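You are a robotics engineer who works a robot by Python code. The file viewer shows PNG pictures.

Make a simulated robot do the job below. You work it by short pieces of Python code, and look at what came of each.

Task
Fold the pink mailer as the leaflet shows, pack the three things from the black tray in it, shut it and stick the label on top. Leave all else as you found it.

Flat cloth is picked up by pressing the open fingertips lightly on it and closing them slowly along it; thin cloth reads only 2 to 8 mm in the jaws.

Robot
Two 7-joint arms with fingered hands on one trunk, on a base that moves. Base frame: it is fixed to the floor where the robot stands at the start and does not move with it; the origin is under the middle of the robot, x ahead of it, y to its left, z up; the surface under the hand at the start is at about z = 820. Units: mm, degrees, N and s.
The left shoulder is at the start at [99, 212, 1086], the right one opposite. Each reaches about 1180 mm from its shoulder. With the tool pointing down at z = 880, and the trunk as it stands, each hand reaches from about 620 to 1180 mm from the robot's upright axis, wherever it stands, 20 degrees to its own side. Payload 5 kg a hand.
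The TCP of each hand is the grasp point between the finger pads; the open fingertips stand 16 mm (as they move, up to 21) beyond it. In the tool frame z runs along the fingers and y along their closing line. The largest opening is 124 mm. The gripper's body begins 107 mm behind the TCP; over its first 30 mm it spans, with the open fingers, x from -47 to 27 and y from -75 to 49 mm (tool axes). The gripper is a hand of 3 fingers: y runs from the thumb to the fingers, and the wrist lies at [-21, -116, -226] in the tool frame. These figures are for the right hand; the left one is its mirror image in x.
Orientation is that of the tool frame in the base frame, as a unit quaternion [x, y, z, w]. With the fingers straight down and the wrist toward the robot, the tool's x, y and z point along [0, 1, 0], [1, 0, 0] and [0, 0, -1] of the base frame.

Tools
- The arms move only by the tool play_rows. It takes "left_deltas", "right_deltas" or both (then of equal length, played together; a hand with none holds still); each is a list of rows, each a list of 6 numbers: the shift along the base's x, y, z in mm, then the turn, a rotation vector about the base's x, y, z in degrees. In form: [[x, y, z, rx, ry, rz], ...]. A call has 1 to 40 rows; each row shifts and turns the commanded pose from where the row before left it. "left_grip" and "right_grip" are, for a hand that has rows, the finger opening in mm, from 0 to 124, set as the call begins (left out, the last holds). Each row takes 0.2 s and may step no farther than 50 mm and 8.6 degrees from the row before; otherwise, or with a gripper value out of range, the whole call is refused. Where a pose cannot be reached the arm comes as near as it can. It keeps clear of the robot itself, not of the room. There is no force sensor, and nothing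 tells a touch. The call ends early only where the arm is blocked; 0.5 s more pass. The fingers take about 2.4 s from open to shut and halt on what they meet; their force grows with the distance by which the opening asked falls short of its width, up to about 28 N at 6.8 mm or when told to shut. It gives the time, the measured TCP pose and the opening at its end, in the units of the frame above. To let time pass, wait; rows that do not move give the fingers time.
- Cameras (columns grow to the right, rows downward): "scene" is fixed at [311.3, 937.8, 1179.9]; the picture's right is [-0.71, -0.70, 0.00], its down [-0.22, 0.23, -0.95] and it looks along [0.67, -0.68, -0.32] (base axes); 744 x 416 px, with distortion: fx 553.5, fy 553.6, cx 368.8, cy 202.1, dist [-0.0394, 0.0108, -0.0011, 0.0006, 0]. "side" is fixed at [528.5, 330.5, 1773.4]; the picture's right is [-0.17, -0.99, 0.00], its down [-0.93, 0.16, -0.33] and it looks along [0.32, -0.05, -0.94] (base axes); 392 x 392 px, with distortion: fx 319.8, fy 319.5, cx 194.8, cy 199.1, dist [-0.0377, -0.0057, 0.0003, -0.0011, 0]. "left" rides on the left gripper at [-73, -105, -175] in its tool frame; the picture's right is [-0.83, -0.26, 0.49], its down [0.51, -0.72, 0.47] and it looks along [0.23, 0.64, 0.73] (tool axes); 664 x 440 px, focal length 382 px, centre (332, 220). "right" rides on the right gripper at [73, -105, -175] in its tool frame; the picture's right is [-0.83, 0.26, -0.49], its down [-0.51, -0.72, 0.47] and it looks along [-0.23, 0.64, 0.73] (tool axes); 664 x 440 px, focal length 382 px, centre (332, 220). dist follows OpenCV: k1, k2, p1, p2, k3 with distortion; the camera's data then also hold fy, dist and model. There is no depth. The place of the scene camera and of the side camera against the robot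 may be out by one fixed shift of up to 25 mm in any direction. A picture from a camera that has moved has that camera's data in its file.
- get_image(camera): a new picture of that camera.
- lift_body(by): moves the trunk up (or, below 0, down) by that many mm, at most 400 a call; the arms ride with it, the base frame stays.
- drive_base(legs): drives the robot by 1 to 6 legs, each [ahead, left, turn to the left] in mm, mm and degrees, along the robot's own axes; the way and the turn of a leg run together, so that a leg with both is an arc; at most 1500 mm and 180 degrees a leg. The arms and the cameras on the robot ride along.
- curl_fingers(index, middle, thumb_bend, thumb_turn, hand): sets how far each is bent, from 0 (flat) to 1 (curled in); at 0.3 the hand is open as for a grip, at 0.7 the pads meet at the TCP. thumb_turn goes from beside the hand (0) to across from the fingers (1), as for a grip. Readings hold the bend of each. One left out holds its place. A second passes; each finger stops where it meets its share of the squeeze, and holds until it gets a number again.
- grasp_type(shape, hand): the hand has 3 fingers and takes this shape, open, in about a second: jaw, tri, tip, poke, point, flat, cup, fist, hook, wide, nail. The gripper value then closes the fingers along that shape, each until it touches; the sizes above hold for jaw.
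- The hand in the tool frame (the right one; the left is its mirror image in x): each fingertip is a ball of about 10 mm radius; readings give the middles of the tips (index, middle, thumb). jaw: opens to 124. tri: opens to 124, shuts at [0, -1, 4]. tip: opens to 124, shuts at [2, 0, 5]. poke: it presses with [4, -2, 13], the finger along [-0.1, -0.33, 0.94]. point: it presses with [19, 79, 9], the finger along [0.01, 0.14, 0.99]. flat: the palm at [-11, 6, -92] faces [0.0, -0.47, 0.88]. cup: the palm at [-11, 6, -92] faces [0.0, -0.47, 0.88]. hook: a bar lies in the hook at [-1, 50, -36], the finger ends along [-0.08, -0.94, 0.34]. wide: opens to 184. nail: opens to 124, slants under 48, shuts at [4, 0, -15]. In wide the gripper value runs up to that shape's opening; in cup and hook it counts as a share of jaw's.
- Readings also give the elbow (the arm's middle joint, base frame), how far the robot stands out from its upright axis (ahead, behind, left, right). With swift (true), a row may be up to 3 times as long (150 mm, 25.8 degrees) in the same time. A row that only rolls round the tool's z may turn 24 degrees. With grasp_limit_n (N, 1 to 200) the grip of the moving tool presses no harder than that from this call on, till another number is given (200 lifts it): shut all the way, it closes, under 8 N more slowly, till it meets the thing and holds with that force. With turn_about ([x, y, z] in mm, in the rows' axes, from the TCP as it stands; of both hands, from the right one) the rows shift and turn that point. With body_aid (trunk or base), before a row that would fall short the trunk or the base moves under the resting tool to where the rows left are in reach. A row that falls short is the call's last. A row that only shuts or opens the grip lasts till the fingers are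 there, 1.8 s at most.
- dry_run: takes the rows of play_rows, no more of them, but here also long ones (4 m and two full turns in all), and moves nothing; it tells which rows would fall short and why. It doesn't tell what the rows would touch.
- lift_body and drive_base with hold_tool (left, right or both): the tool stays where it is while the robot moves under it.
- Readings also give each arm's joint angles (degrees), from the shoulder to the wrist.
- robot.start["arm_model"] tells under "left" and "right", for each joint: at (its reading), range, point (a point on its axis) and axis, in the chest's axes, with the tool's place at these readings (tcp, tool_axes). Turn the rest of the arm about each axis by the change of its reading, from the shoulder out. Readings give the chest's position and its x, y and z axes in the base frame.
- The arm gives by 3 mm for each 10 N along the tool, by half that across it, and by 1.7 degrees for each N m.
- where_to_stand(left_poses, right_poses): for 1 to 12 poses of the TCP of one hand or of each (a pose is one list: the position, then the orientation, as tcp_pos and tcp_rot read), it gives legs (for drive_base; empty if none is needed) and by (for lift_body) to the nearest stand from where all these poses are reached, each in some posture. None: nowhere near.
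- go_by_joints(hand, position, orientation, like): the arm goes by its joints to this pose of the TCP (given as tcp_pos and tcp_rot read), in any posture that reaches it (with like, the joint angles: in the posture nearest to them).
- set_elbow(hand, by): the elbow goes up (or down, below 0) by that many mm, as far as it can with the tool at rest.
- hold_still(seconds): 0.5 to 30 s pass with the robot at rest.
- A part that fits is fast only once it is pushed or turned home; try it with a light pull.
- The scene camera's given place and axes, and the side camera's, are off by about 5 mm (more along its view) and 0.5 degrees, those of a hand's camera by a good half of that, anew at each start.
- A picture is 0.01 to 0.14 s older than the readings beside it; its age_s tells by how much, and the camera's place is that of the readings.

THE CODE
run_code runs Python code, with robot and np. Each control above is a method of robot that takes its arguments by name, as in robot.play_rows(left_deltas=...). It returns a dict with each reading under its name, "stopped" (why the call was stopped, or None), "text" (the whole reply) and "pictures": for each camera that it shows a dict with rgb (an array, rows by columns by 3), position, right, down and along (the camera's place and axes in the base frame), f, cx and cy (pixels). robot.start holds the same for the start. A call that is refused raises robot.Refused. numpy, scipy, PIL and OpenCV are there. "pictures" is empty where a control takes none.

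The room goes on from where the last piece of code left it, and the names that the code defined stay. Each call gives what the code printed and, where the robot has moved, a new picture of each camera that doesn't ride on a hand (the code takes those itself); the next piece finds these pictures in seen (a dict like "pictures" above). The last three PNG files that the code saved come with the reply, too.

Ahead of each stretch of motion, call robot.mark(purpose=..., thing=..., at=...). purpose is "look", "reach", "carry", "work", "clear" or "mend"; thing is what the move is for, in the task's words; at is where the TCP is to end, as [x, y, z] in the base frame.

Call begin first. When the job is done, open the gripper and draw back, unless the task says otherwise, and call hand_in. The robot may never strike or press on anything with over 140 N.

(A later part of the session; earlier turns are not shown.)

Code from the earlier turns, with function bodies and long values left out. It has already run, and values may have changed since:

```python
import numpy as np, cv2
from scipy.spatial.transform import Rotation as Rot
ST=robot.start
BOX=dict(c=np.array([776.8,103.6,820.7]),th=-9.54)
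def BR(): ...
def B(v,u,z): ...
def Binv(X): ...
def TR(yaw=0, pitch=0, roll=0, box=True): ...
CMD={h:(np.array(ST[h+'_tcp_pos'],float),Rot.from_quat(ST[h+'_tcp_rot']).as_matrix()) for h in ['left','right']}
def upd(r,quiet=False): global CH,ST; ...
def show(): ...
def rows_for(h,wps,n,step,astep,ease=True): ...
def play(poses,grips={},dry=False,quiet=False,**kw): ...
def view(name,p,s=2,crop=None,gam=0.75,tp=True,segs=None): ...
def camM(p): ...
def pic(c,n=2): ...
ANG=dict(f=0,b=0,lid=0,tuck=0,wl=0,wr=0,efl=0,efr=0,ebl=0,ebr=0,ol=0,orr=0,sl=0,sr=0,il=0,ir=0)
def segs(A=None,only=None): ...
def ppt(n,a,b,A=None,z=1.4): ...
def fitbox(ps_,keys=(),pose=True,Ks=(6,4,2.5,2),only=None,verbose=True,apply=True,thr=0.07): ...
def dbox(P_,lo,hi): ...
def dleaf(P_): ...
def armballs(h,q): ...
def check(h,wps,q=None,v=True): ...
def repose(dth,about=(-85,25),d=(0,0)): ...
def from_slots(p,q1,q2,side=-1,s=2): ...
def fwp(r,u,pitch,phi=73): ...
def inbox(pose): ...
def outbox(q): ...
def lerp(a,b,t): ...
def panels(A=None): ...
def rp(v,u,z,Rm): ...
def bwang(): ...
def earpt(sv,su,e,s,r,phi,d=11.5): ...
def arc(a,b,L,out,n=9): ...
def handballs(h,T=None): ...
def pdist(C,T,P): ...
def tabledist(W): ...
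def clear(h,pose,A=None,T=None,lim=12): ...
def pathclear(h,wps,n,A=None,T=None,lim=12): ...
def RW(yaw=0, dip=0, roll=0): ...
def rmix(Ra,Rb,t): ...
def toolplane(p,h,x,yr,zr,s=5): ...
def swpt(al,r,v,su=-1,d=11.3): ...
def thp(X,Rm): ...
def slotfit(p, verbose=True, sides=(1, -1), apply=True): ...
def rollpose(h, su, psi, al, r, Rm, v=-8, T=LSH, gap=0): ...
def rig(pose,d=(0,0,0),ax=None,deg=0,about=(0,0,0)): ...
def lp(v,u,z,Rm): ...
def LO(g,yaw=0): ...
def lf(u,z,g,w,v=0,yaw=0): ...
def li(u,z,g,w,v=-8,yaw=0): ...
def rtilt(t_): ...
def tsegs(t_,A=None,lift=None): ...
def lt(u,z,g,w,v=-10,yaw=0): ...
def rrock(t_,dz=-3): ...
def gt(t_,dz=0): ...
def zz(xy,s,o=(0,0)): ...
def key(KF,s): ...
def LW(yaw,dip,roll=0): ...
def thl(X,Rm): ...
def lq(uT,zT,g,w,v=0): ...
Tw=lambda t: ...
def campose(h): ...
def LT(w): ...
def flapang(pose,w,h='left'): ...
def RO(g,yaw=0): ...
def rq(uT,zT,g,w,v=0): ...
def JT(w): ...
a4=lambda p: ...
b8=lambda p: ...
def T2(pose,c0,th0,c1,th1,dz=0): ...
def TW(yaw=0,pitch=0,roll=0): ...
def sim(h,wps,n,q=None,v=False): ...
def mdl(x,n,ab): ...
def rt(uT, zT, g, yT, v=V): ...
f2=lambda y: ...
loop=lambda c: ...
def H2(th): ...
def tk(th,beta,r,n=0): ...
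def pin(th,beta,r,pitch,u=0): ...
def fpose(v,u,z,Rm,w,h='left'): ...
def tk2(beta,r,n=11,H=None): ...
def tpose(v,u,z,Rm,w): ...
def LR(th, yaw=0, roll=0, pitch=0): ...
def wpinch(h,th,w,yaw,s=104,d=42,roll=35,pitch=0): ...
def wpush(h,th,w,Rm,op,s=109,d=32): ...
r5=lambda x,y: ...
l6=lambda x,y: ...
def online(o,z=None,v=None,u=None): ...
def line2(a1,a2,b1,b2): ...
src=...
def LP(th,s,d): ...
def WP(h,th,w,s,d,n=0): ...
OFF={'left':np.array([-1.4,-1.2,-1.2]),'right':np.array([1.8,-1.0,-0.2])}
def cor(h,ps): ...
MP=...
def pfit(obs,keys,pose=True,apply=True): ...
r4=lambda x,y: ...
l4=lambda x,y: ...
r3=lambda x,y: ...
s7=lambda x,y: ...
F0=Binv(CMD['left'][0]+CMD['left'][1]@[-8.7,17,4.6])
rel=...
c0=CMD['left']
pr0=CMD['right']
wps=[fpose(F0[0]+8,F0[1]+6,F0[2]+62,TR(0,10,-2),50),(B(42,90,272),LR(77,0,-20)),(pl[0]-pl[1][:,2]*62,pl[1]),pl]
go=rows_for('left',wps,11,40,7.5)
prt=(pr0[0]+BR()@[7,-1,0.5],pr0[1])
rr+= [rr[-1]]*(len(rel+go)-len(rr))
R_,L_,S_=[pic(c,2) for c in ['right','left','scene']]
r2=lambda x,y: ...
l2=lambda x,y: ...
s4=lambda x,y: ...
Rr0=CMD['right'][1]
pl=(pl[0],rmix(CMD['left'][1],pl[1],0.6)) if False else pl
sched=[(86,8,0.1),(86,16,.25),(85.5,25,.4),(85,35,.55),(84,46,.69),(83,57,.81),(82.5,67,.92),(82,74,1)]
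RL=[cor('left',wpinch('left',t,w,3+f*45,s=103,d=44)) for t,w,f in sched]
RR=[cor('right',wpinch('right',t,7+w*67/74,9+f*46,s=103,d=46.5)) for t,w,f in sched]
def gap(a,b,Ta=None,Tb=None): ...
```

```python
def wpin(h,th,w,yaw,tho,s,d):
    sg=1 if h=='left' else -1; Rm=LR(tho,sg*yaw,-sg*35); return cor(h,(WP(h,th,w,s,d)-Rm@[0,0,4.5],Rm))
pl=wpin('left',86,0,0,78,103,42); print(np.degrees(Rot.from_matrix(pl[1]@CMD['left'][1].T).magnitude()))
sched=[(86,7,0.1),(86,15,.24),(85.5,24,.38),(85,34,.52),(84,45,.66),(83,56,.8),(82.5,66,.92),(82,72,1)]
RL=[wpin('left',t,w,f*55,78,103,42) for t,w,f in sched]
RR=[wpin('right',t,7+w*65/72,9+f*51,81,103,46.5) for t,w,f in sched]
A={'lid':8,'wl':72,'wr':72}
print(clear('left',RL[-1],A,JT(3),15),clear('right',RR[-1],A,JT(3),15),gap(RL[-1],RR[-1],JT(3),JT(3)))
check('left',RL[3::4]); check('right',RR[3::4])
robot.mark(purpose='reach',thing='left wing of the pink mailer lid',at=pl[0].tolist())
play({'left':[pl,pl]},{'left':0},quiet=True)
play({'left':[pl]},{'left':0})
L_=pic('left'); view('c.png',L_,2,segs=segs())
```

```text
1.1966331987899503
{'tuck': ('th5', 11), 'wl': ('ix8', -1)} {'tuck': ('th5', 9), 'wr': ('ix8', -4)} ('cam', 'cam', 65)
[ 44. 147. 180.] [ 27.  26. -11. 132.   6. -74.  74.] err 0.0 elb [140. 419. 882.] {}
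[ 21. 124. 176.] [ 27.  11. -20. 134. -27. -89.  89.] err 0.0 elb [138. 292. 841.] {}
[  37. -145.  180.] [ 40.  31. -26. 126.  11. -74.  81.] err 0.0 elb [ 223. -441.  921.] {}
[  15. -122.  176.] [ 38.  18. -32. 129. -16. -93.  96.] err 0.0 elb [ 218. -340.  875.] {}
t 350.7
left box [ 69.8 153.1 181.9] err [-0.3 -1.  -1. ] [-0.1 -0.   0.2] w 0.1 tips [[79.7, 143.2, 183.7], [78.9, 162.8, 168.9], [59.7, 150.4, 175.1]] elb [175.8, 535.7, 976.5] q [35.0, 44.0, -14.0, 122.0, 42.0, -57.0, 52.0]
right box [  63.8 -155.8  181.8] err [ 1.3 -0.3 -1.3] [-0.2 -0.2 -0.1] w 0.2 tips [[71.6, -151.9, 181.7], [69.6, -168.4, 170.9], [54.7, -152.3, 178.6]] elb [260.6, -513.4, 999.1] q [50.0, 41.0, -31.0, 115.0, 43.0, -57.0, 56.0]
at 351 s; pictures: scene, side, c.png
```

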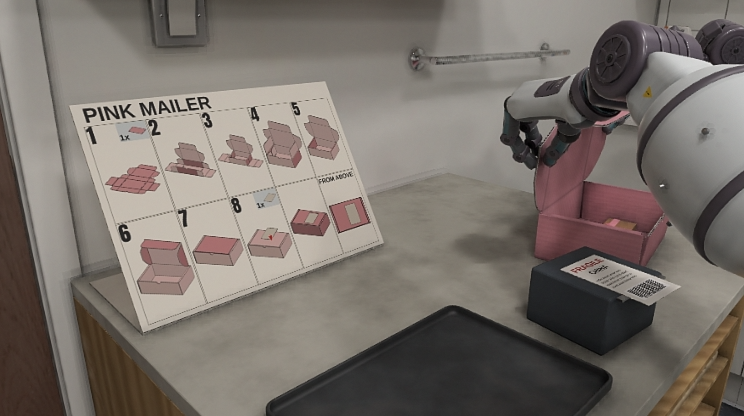

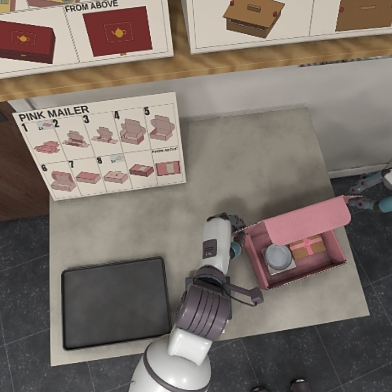

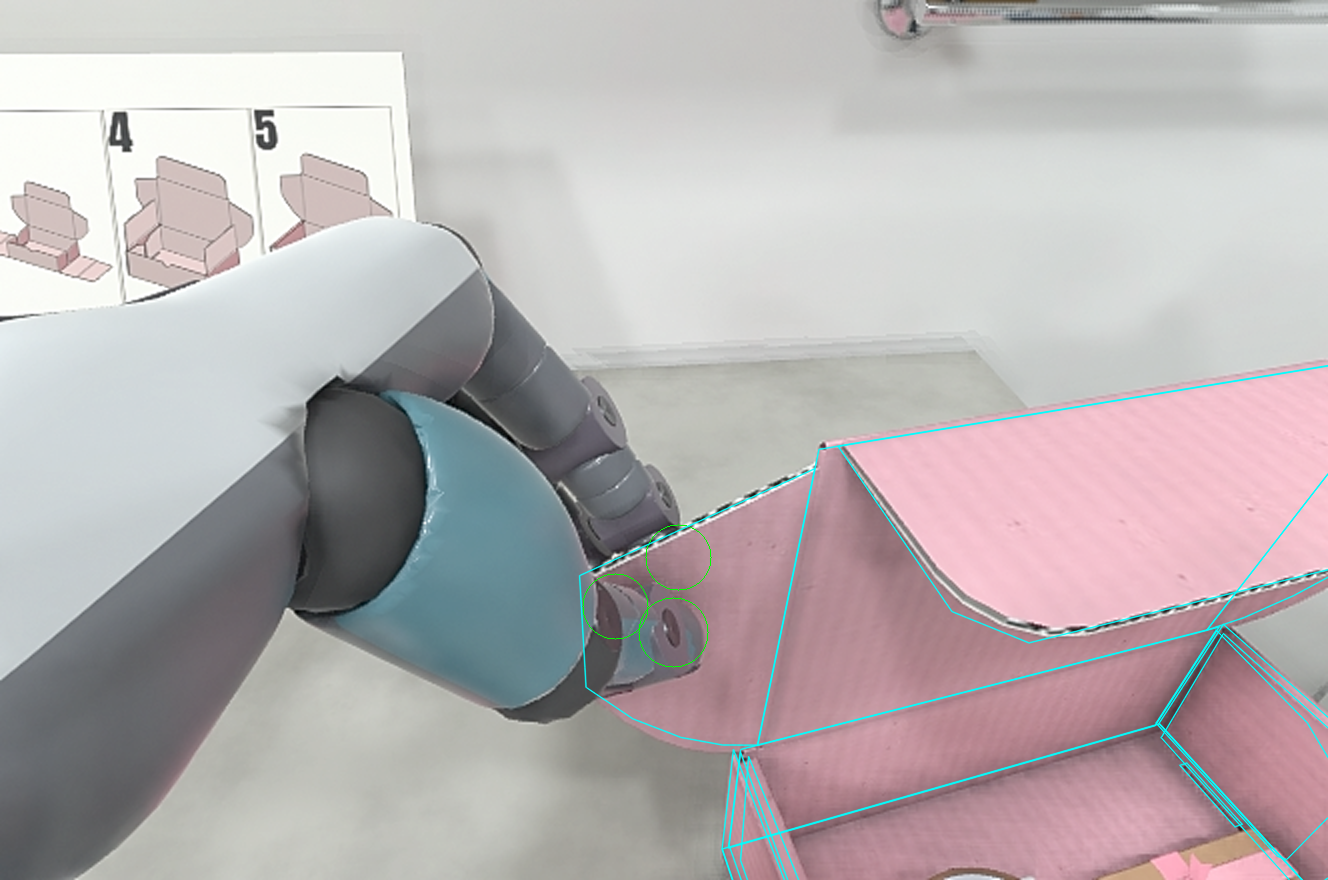

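```python
RL=[wpin('left',t,w,f*52,78,103,42) for t,w,f in sched]
RR=[wpin('right',t,8+w*64/72,9+f*49,81,103,46.5) for t,w,f in sched]
robot.mark(purpose='work',thing='wings of the pink mailer lid',at=RL[-1][0].tolist())
play({'left':RL,'right':RR})
R_,L_,S_=[pic(c,2) for c in ['right','left','scene']]
ANG.update(lid=8,wl=72,wr=72)
view('a.png',R_,2,segs=segs())
view('b.png',pic('side'),5,crop=(200,150,392,330),segs=segs())
view('c.png',L_,2,segs=segs())
```

```text
t 352.8
left box [ 19.1 127.  175.7] err [-2.3  3.  -0.4] [0.  0.1 0.5] w 0.1 tips [[31.6, 128.8, 178.1], [16.6, 137.7, 163.0], [16.2, 116.8, 173.3]] elb [136.1, 309.3, 843.8] q [27.0, 13.0, -19.0, 134.0, -24.0, -88.0, 88.0]
right box [  16.  -127.7  178.5] err [ 0.9 -5.4  2.5] [-0.1 -0.1 -0.7] w 0.2 tips [[28.1, -131.5, 179.3], [12.5, -138.7, 165.9], [12.1, -117.9, 175.8]] elb [224.0, -357.1, 883.2] q [38.0, 20.0, -32.0, 129.0, -14.0, -92.0, 97.0]
at 353 s; pictures: scene, side, a.png, b.png, c.png
```

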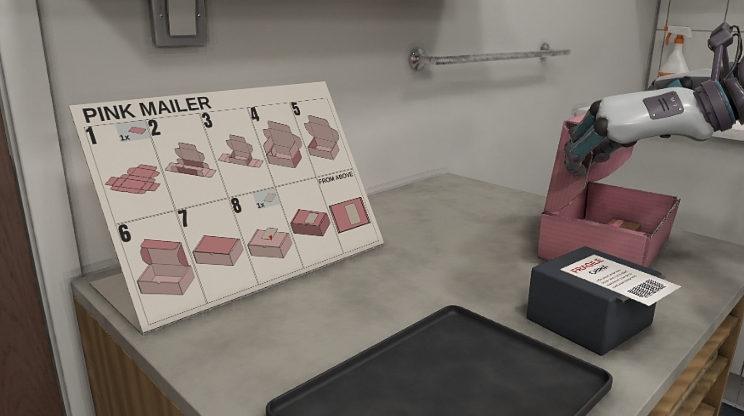

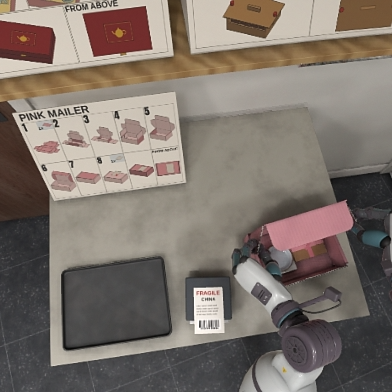

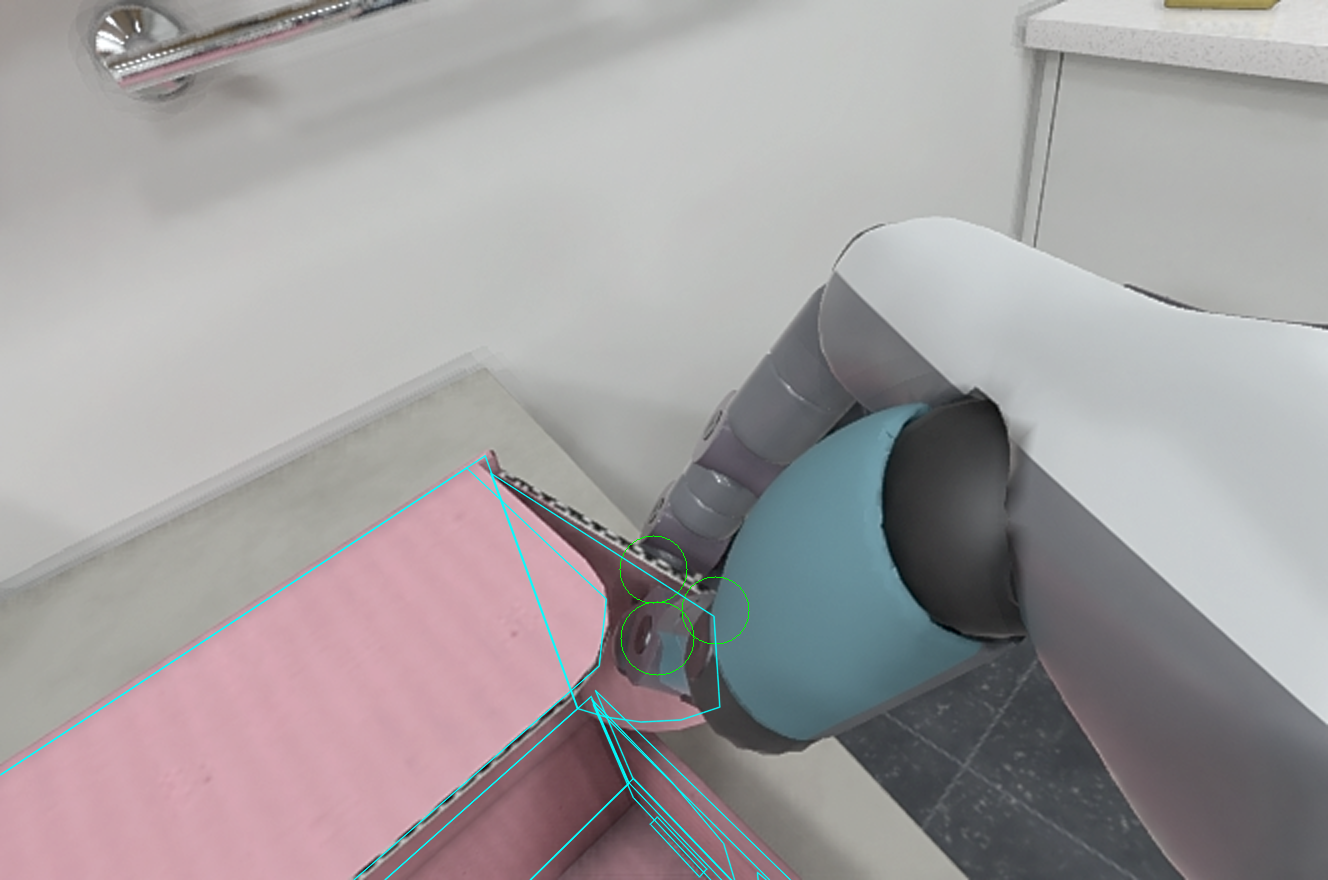

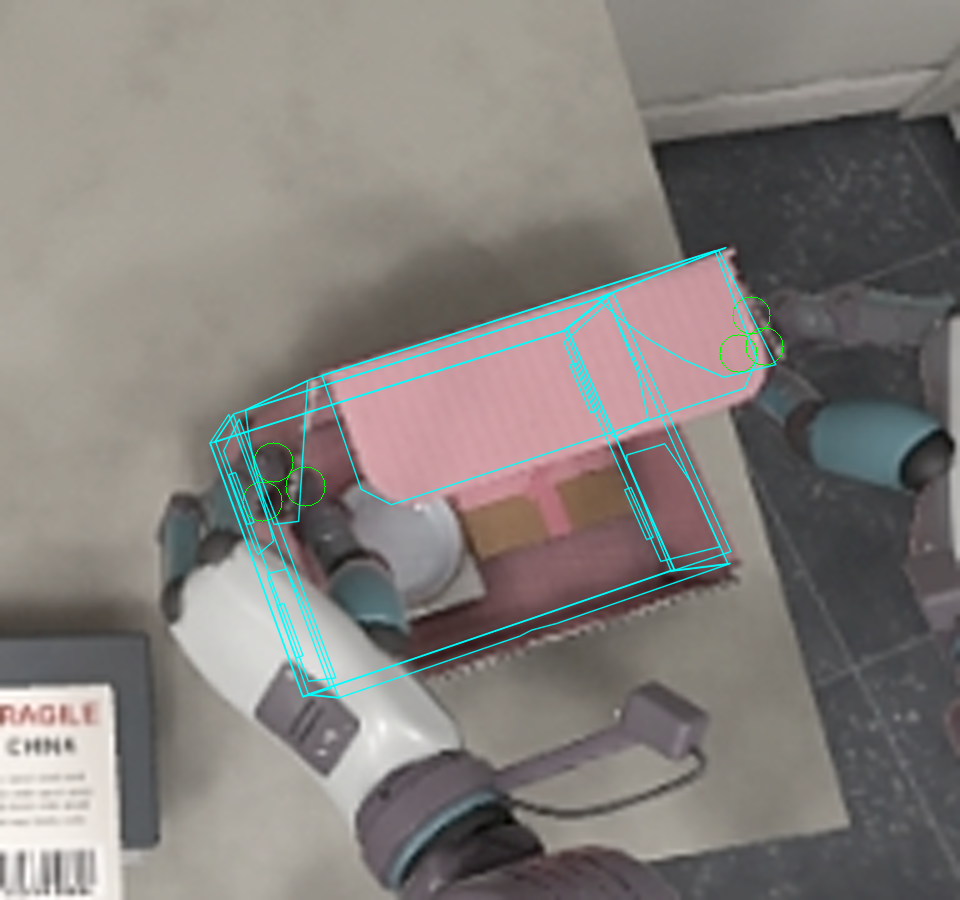

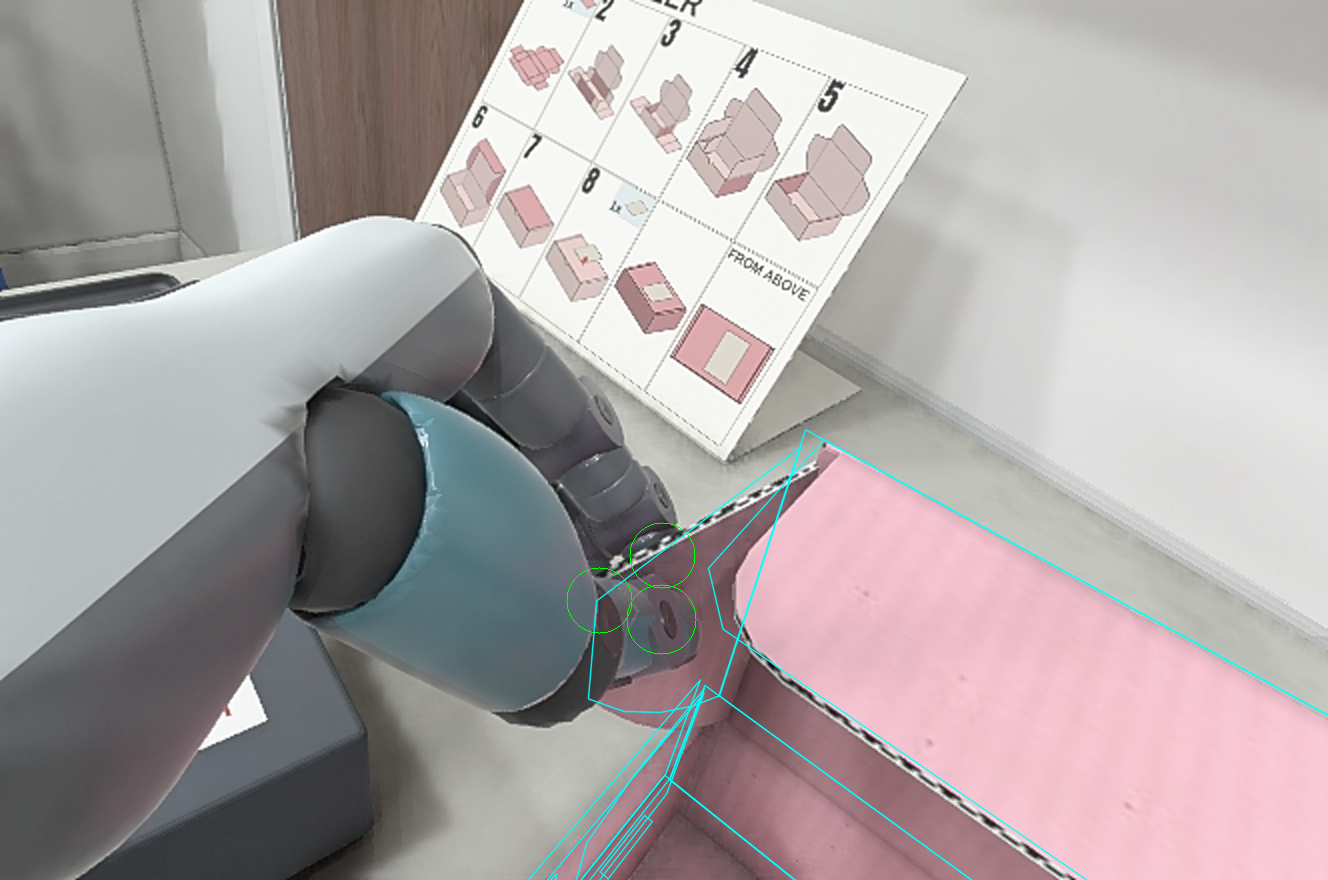

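```python
R_,L_,S_=[pic(c,3) for c in ['right','left','scene']]
view('a.png',R_,5,crop=(220,210,480,440),tp=False,gam=0.8)
view('b.png',S_,7,crop=(520,105,695,275),tp=True,gam=0.7)
view('c.png',L_,5,crop=(250,205,490,440),tp=False,gam=0.8)
```

```text
at 353 s; pictures: a.png, b.png, c.png
```

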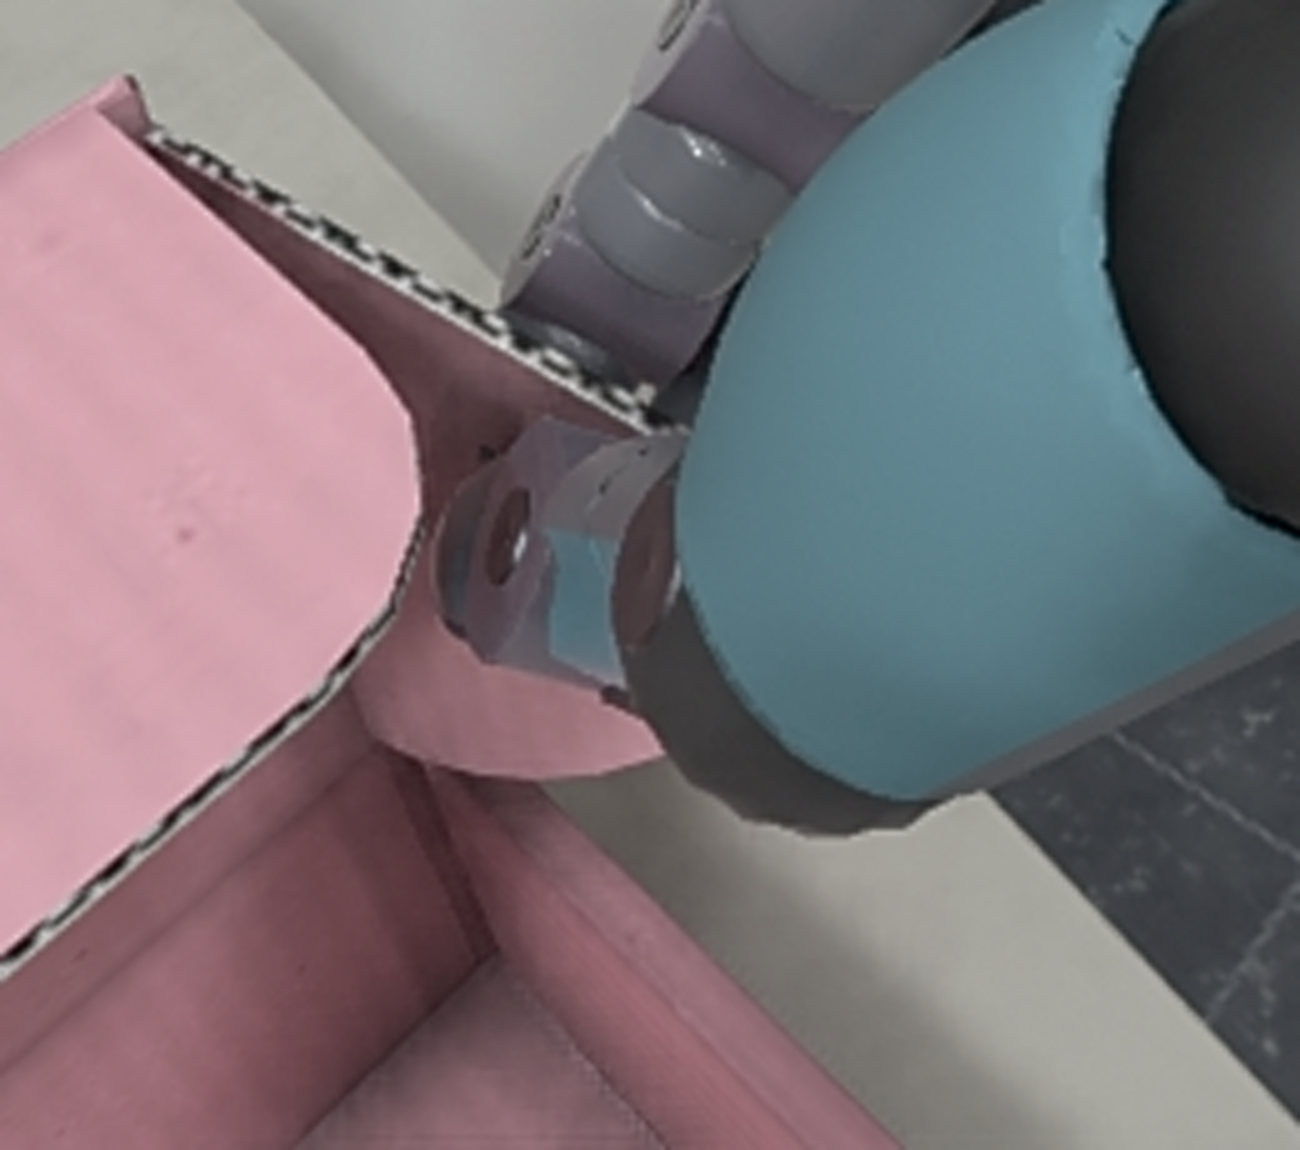

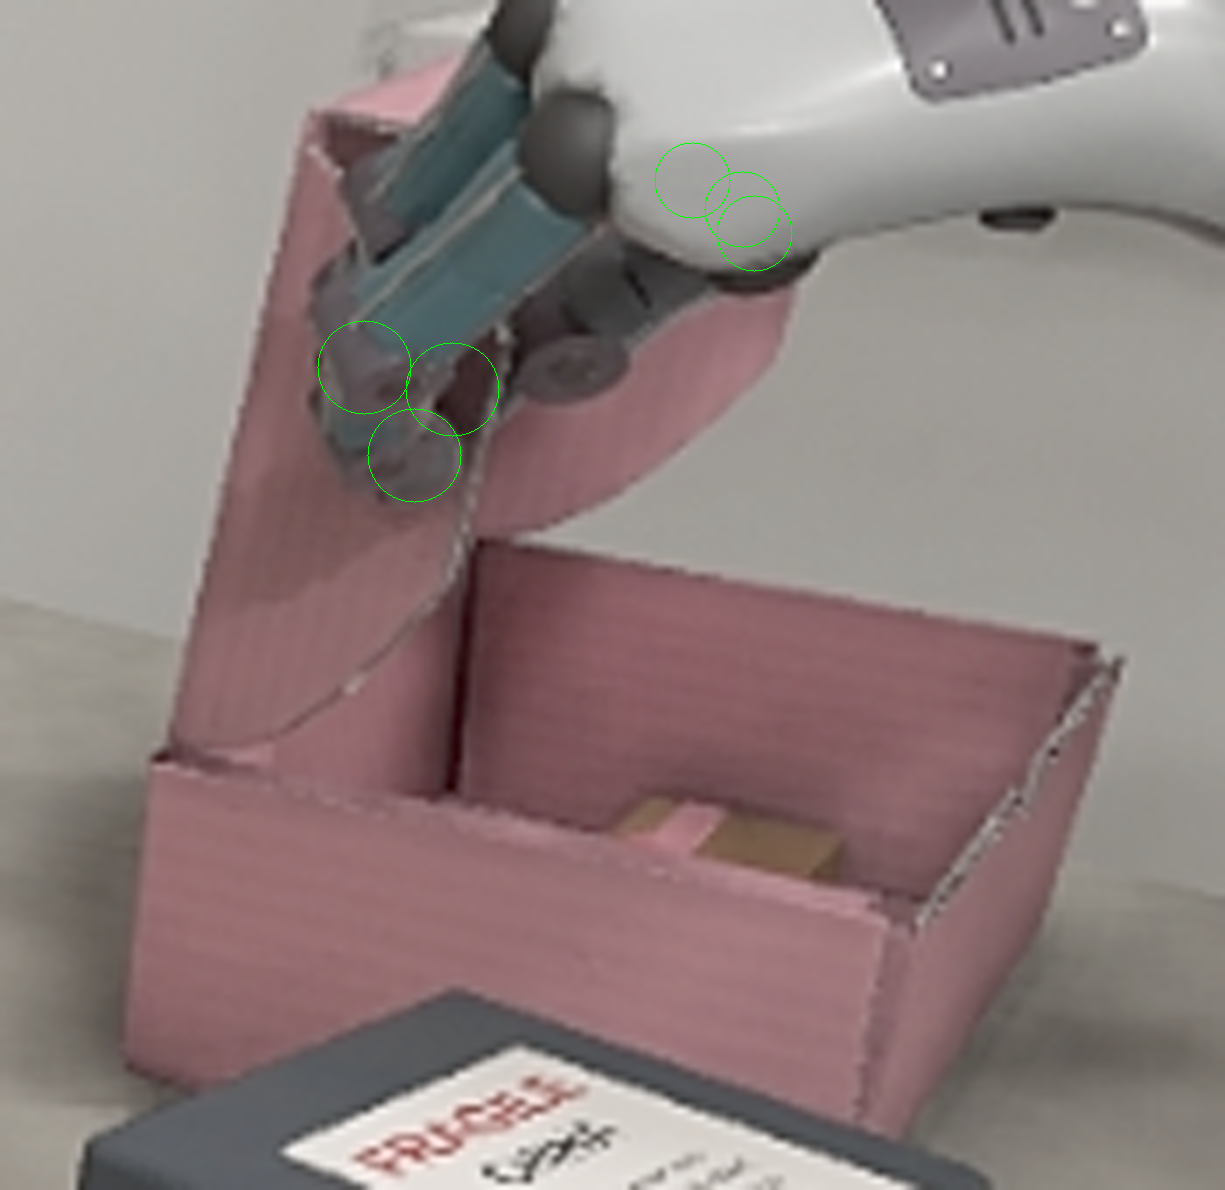

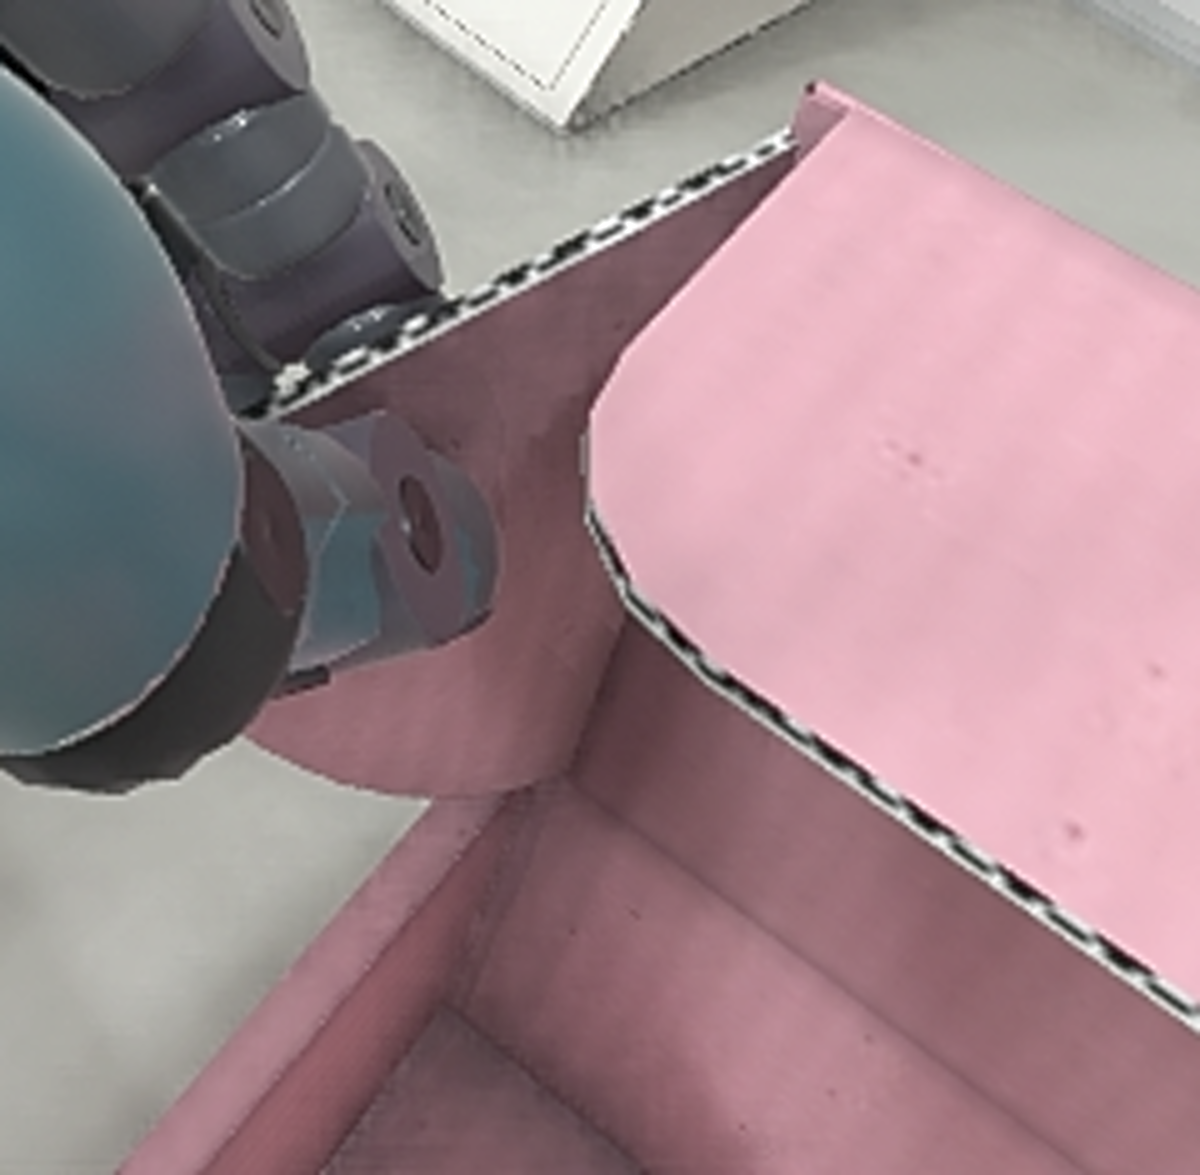

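```python
MP.update({'hR':lambda A:np.array([75.3,-105.3,76.5]),'hL':lambda A:np.array([75.3,105.3,76.5]),'cR':lambda A:np.array([75.3,-110.5,2.8]),'cL':lambda A:np.array([75.3,110.5,2.8]),
 'lR':lambda A:ppt('lid',302.8,-108,A),'lL':lambda A:ppt('lid',302.8,108,A)})
src=src.replace('s*109','s*106.8').replace(',-109)',',-107.5)').replace(',109)',',107.5)'); exec(src)
r5=lambda x,y:(R_,zz((x,y),5,(220,210))); l5=lambda x,y:(L_,zz((x,y),5,(250,205))); s7=lambda x,y:(S_,zz((x,y),7,(520,105)))
MP['wRm']=lambda A:ppt('wr',296-25*.8,-106.8-67.5*.8,A); 
pfit([('lR',r5(128,82)),('hR',r5(378,745)),('cR',r5(497,948)),('lL',l5(812,90)),('hL',l5(568,775)),('cL',l5(447,1005)),('lL',s7(315,115)),('LBb',s7(125,1058)),('LBt',s7(152,765)),('LFt',s7(880,925)),('fL',s7(918,922)),('fR',s7(1122,658)),('RFt',s7(1095,648)),('wL',s7(505,335)),('tL',l5(690,660)),('tR',r5(335,680))],['lid','wl','f','tuck'])
ANG['wr']=ANG['wl']
x=fitbox([R_,L_],keys=['wr','wl'],only=['wr','wl'],pose=False,Ks=(5,3,2),apply=False)
print(BOX); show()
view('a.png',R_,2,segs=segs()); view('c.png',L_,2,segs=segs())
```

```text
d [-6.  -4.8 -0.5] {'lid': 5.4, 'wl': 62.2, 'f': 84.3, 'tuck': 99.9} [('lR', [1.5, -1.4]), ('hR', [1.3, 1.6]), ('cR', [0.9, -0.6]), ('lL', [0.2, -2.9]), ('hL', [-0.8, 0.5]), ('cL', [-0.6, -3.3]), ('lL', [-2.1, 0.2]), ('LBb', [-0.7, 2.5]), ('LBt', [0.8, -0.2]), ('LFt', [-0.1, -1.6]), ('fL', [0.8, -0.4]), ('fR', [-0.2, -2.2]), ('RFt', [-0.8, -2.8]), ('wL', [0.1, 2.2]), ('tL', [-2.6, -0.7]), ('tR', [3.8, -0.3])]
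fit d [ 0. -0. -0.] {'wr': 73.7, 'wl': 67.2} n 32 med 0.55
{'c': array([637.7 ,  34.97, 820.  ]), 'th': np.float64(7.141463924346833)}
t 352.8
left box [ 24.5 131.2 175.7] err [-2.3  3.  -0.4] [0.  0.1 0.5] w 0.1 tips [[37.1, 133.1, 178.1], [22.0, 141.8, 163.0], [21.8, 120.9, 173.3]] elb [136.1, 309.3, 843.8] q [27.0, 13.0, -19.0, 134.0, -24.0, -88.0, 88.0]
right box [  23.7 -123.6  178.5] err [ 1.  -5.4  2.5] [-0.1 -0.1 -0.7] w 0.2 tips [[35.8, -127.3, 179.3], [20.3, -134.6, 165.9], [19.7, -113.8, 175.8]] elb [224.0, -357.1, 883.2] q [38.0, 20.0, -32.0, 129.0, -14.0, -92.0, 97.0]
at 353 s; pictures: a.png, c.png
```

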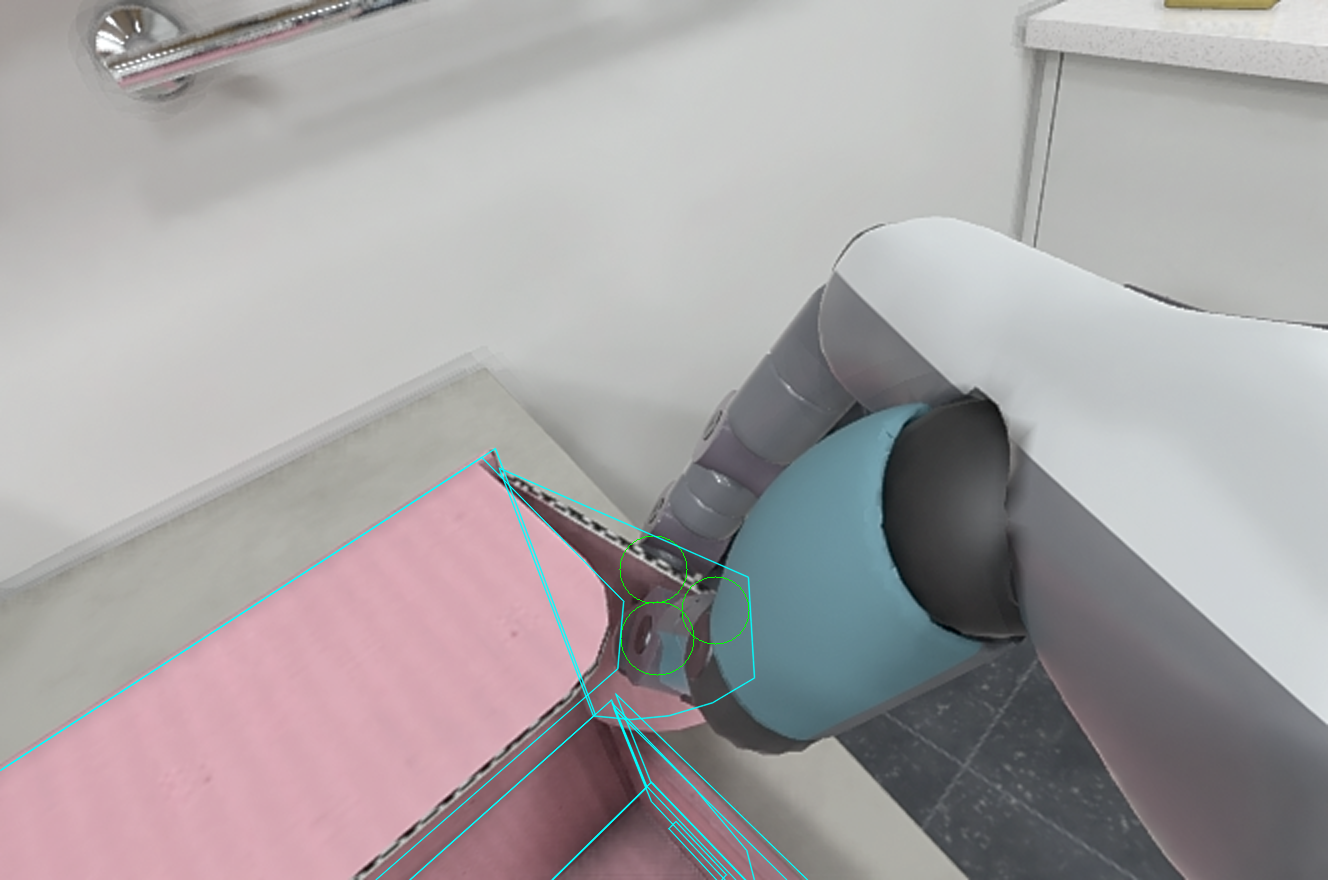

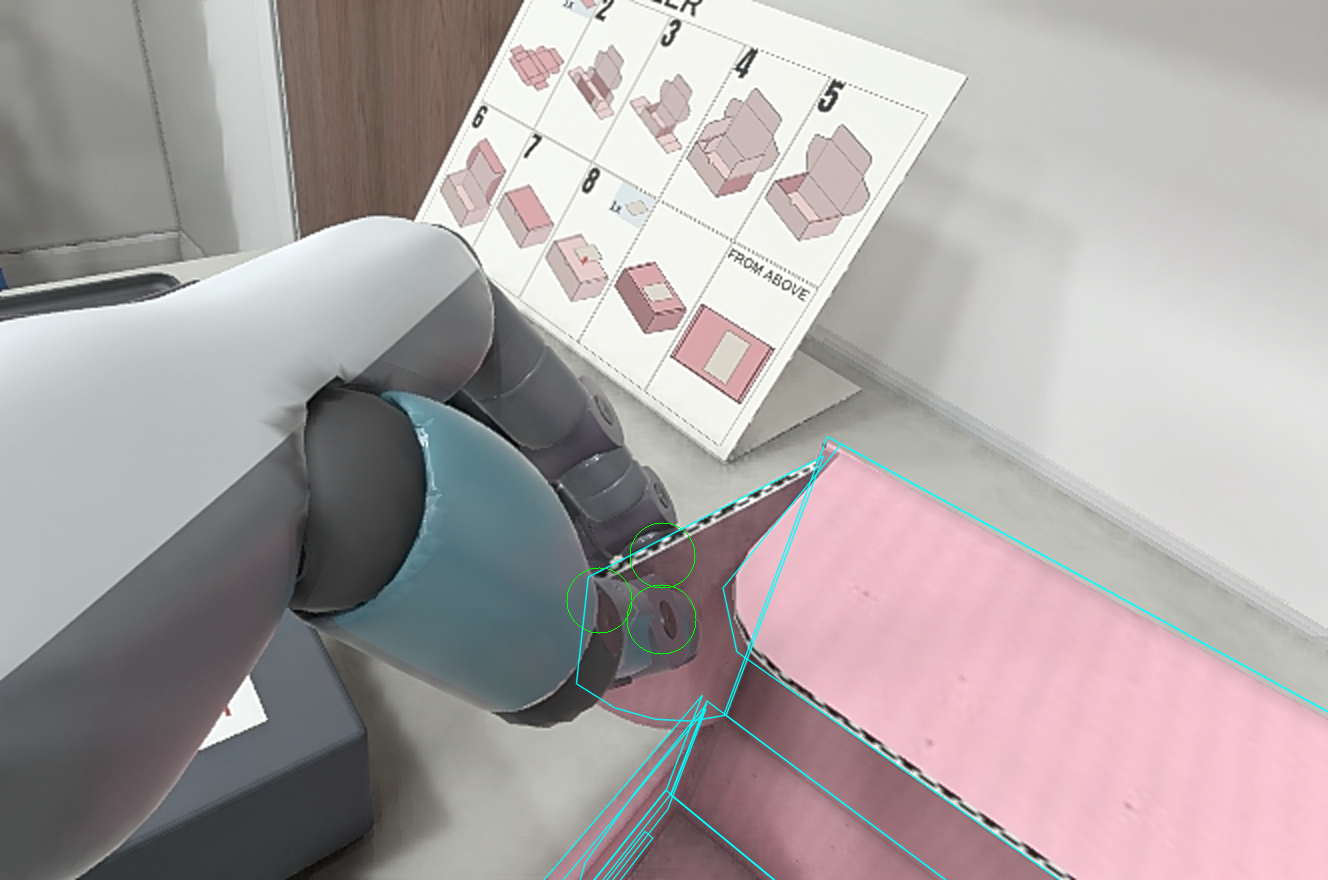

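```python
ANG.update(wl=65,wr=73,tuck=92)
robot.mark(purpose='work',thing='wings of the pink mailer lid',at=CMD['left'][0].tolist())
upd(robot.curl_fingers(thumb_bend=0.3,hand='left'),True)
r=robot.curl_fingers(thumb_bend=0.3,hand='right'); upd(r)
print({k:v for k,v in ST.items() if 'finger' in k or 'bend' in k or 'curl' in k})
R_,L_,S_=[pic(c,2) for c in ['right','left','scene']]
view('a.png',R_,2,segs=segs()); view('c.png',L_,2,segs=segs())
```

```text
t 355.1
left box [ 25.3 129.9 175.4] err [-1.5  1.6 -0.7] [-0.1 -0.   0.4] w 66.8 tips [[38.7, 134.1, 178.1], [22.9, 141.7, 162.0], [-19.3, 78.1, 159.2]] elb [136.1, 309.3, 843.8] q [26.0, 13.0, -19.0, 134.0, -24.0, -88.0, 89.0]
right box [  24.8 -119.9  176.3] err [ 2.  -1.7  0.3] [-0.1  0.1 -0.1] w 66.4 tips [[38.9, -120.5, 179.2], [22.7, -130.4, 163.4], [-17.0, -64.5, 162.8]] elb [221.0, -359.7, 885.3] q [38.0, 20.0, -32.0, 129.0, -14.0, -92.0, 96.0]
{'left_bend': [0.68, 0.71, 0.33, 1.0], 'left_fingertips': [[-6.7, 11.6, 4.9], [16.5, 6.3, 3.9], [8.8, -69.7, 1.7]], 'right_bend': [0.69, 0.71, 0.3, 1.0], 'right_fingertips': [[10.1, 8.3, 6.2], [-14.5, 6.7, 5.0], [-9.6, -70.0, 1.6]]}
at 355 s; pictures: scene, side, a.png, c.png
```

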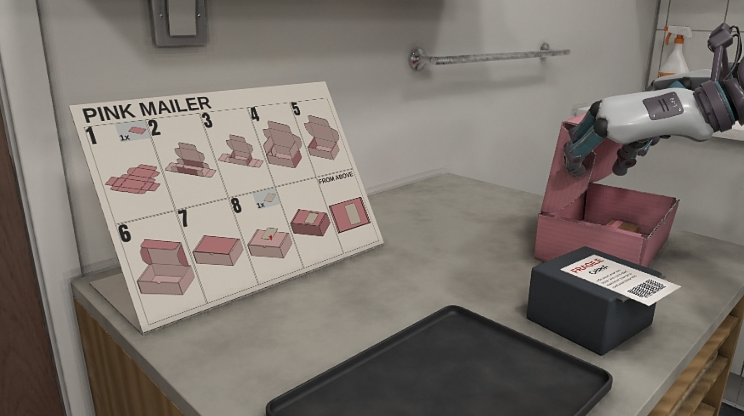

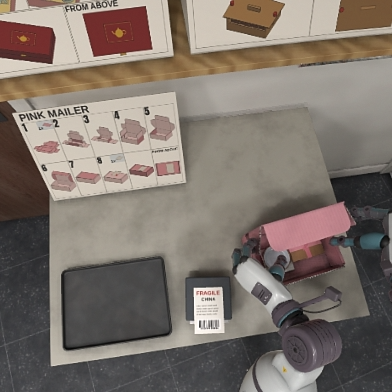

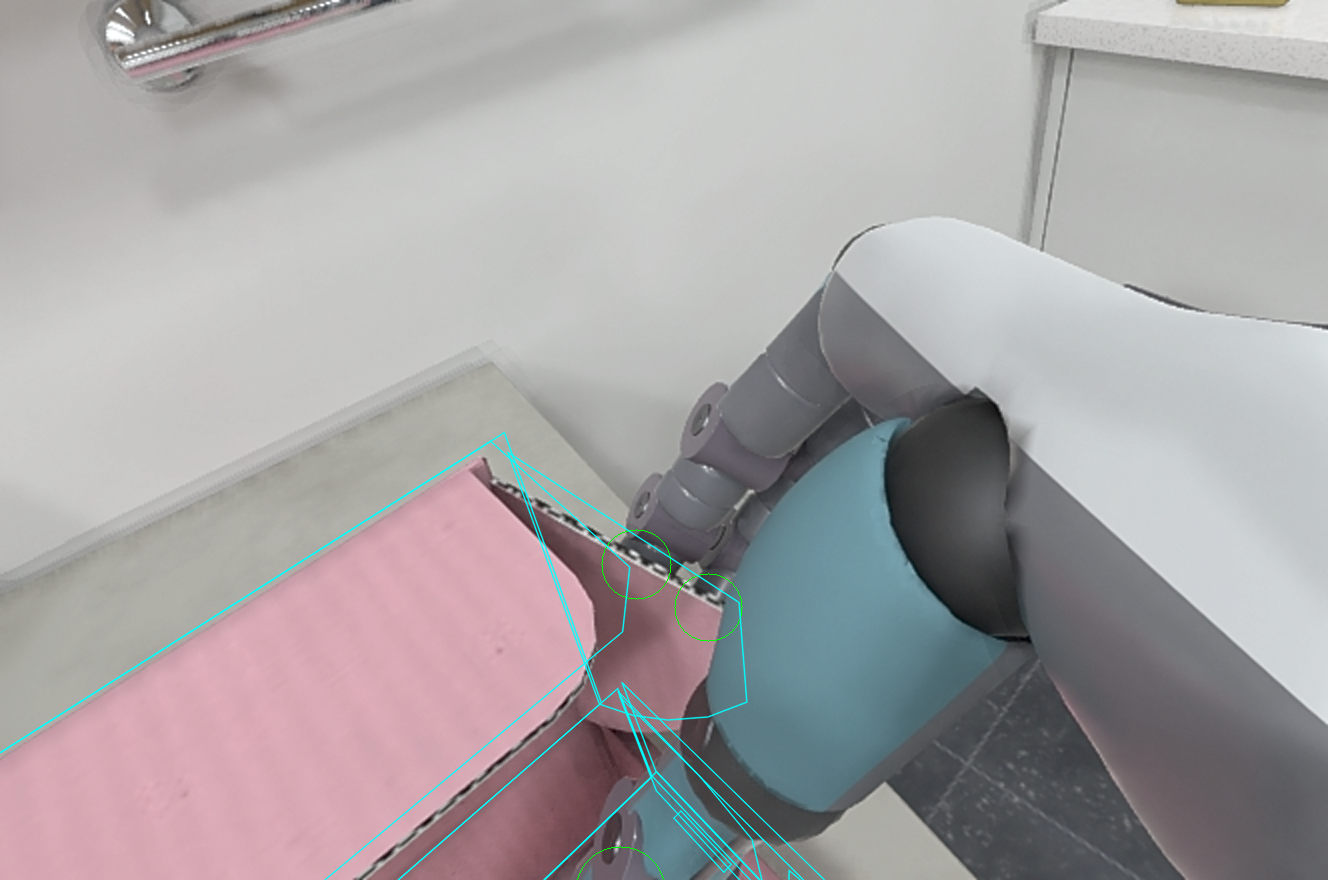

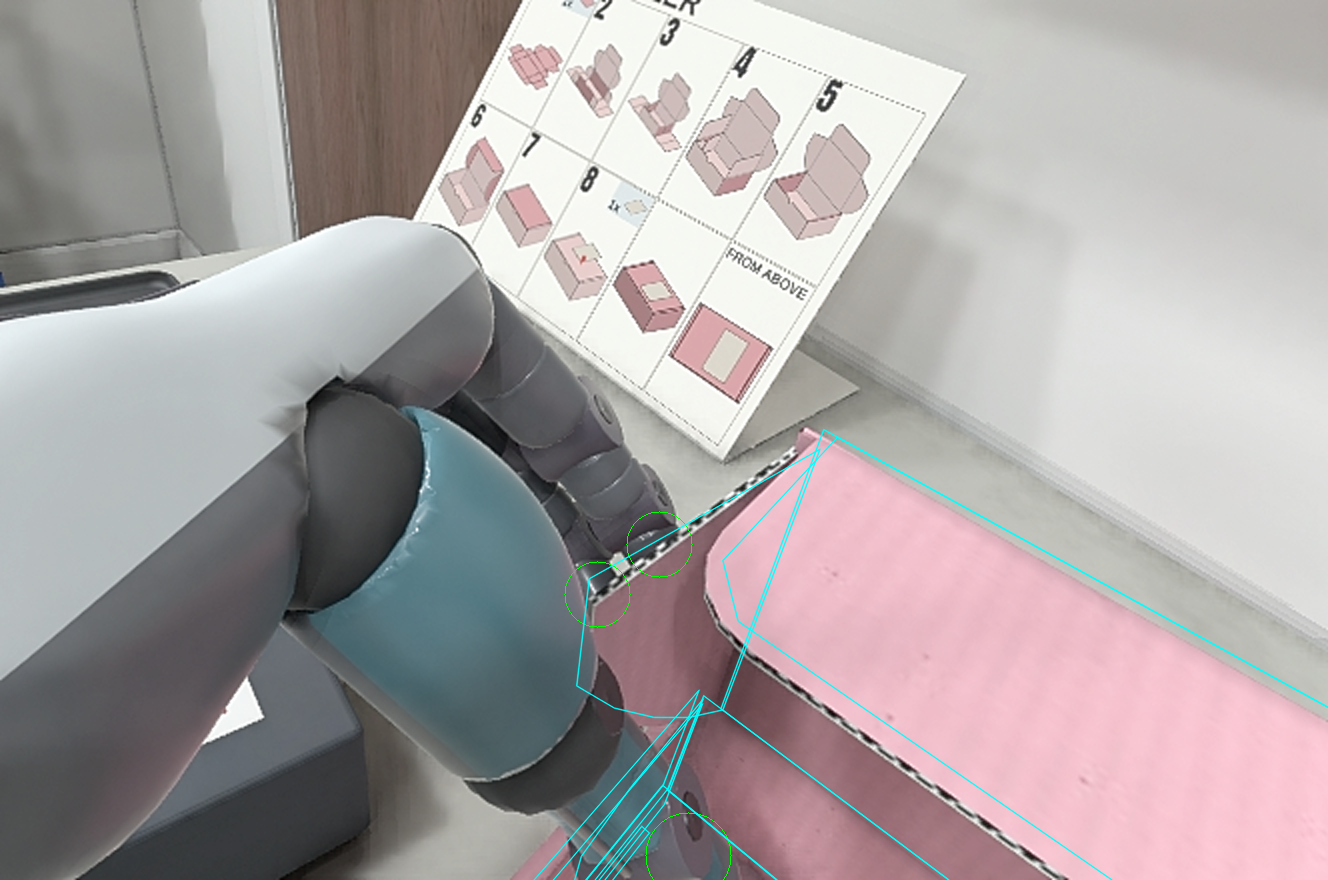

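```python
R_,L_,S_=[pic(c,3) for c in ['right','left','scene']]
view('a.png',R_,4,crop=(60,210,400,440),tp=False,gam=0.8)
view('b.png',S_,7,crop=(520,105,695,275),tp=True,gam=0.7)
view('c.png',L_,4,crop=(270,205,600,440),tp=False,gam=0.8)
```

```text
at 355 s; pictures: a.png, b.png, c.png
```

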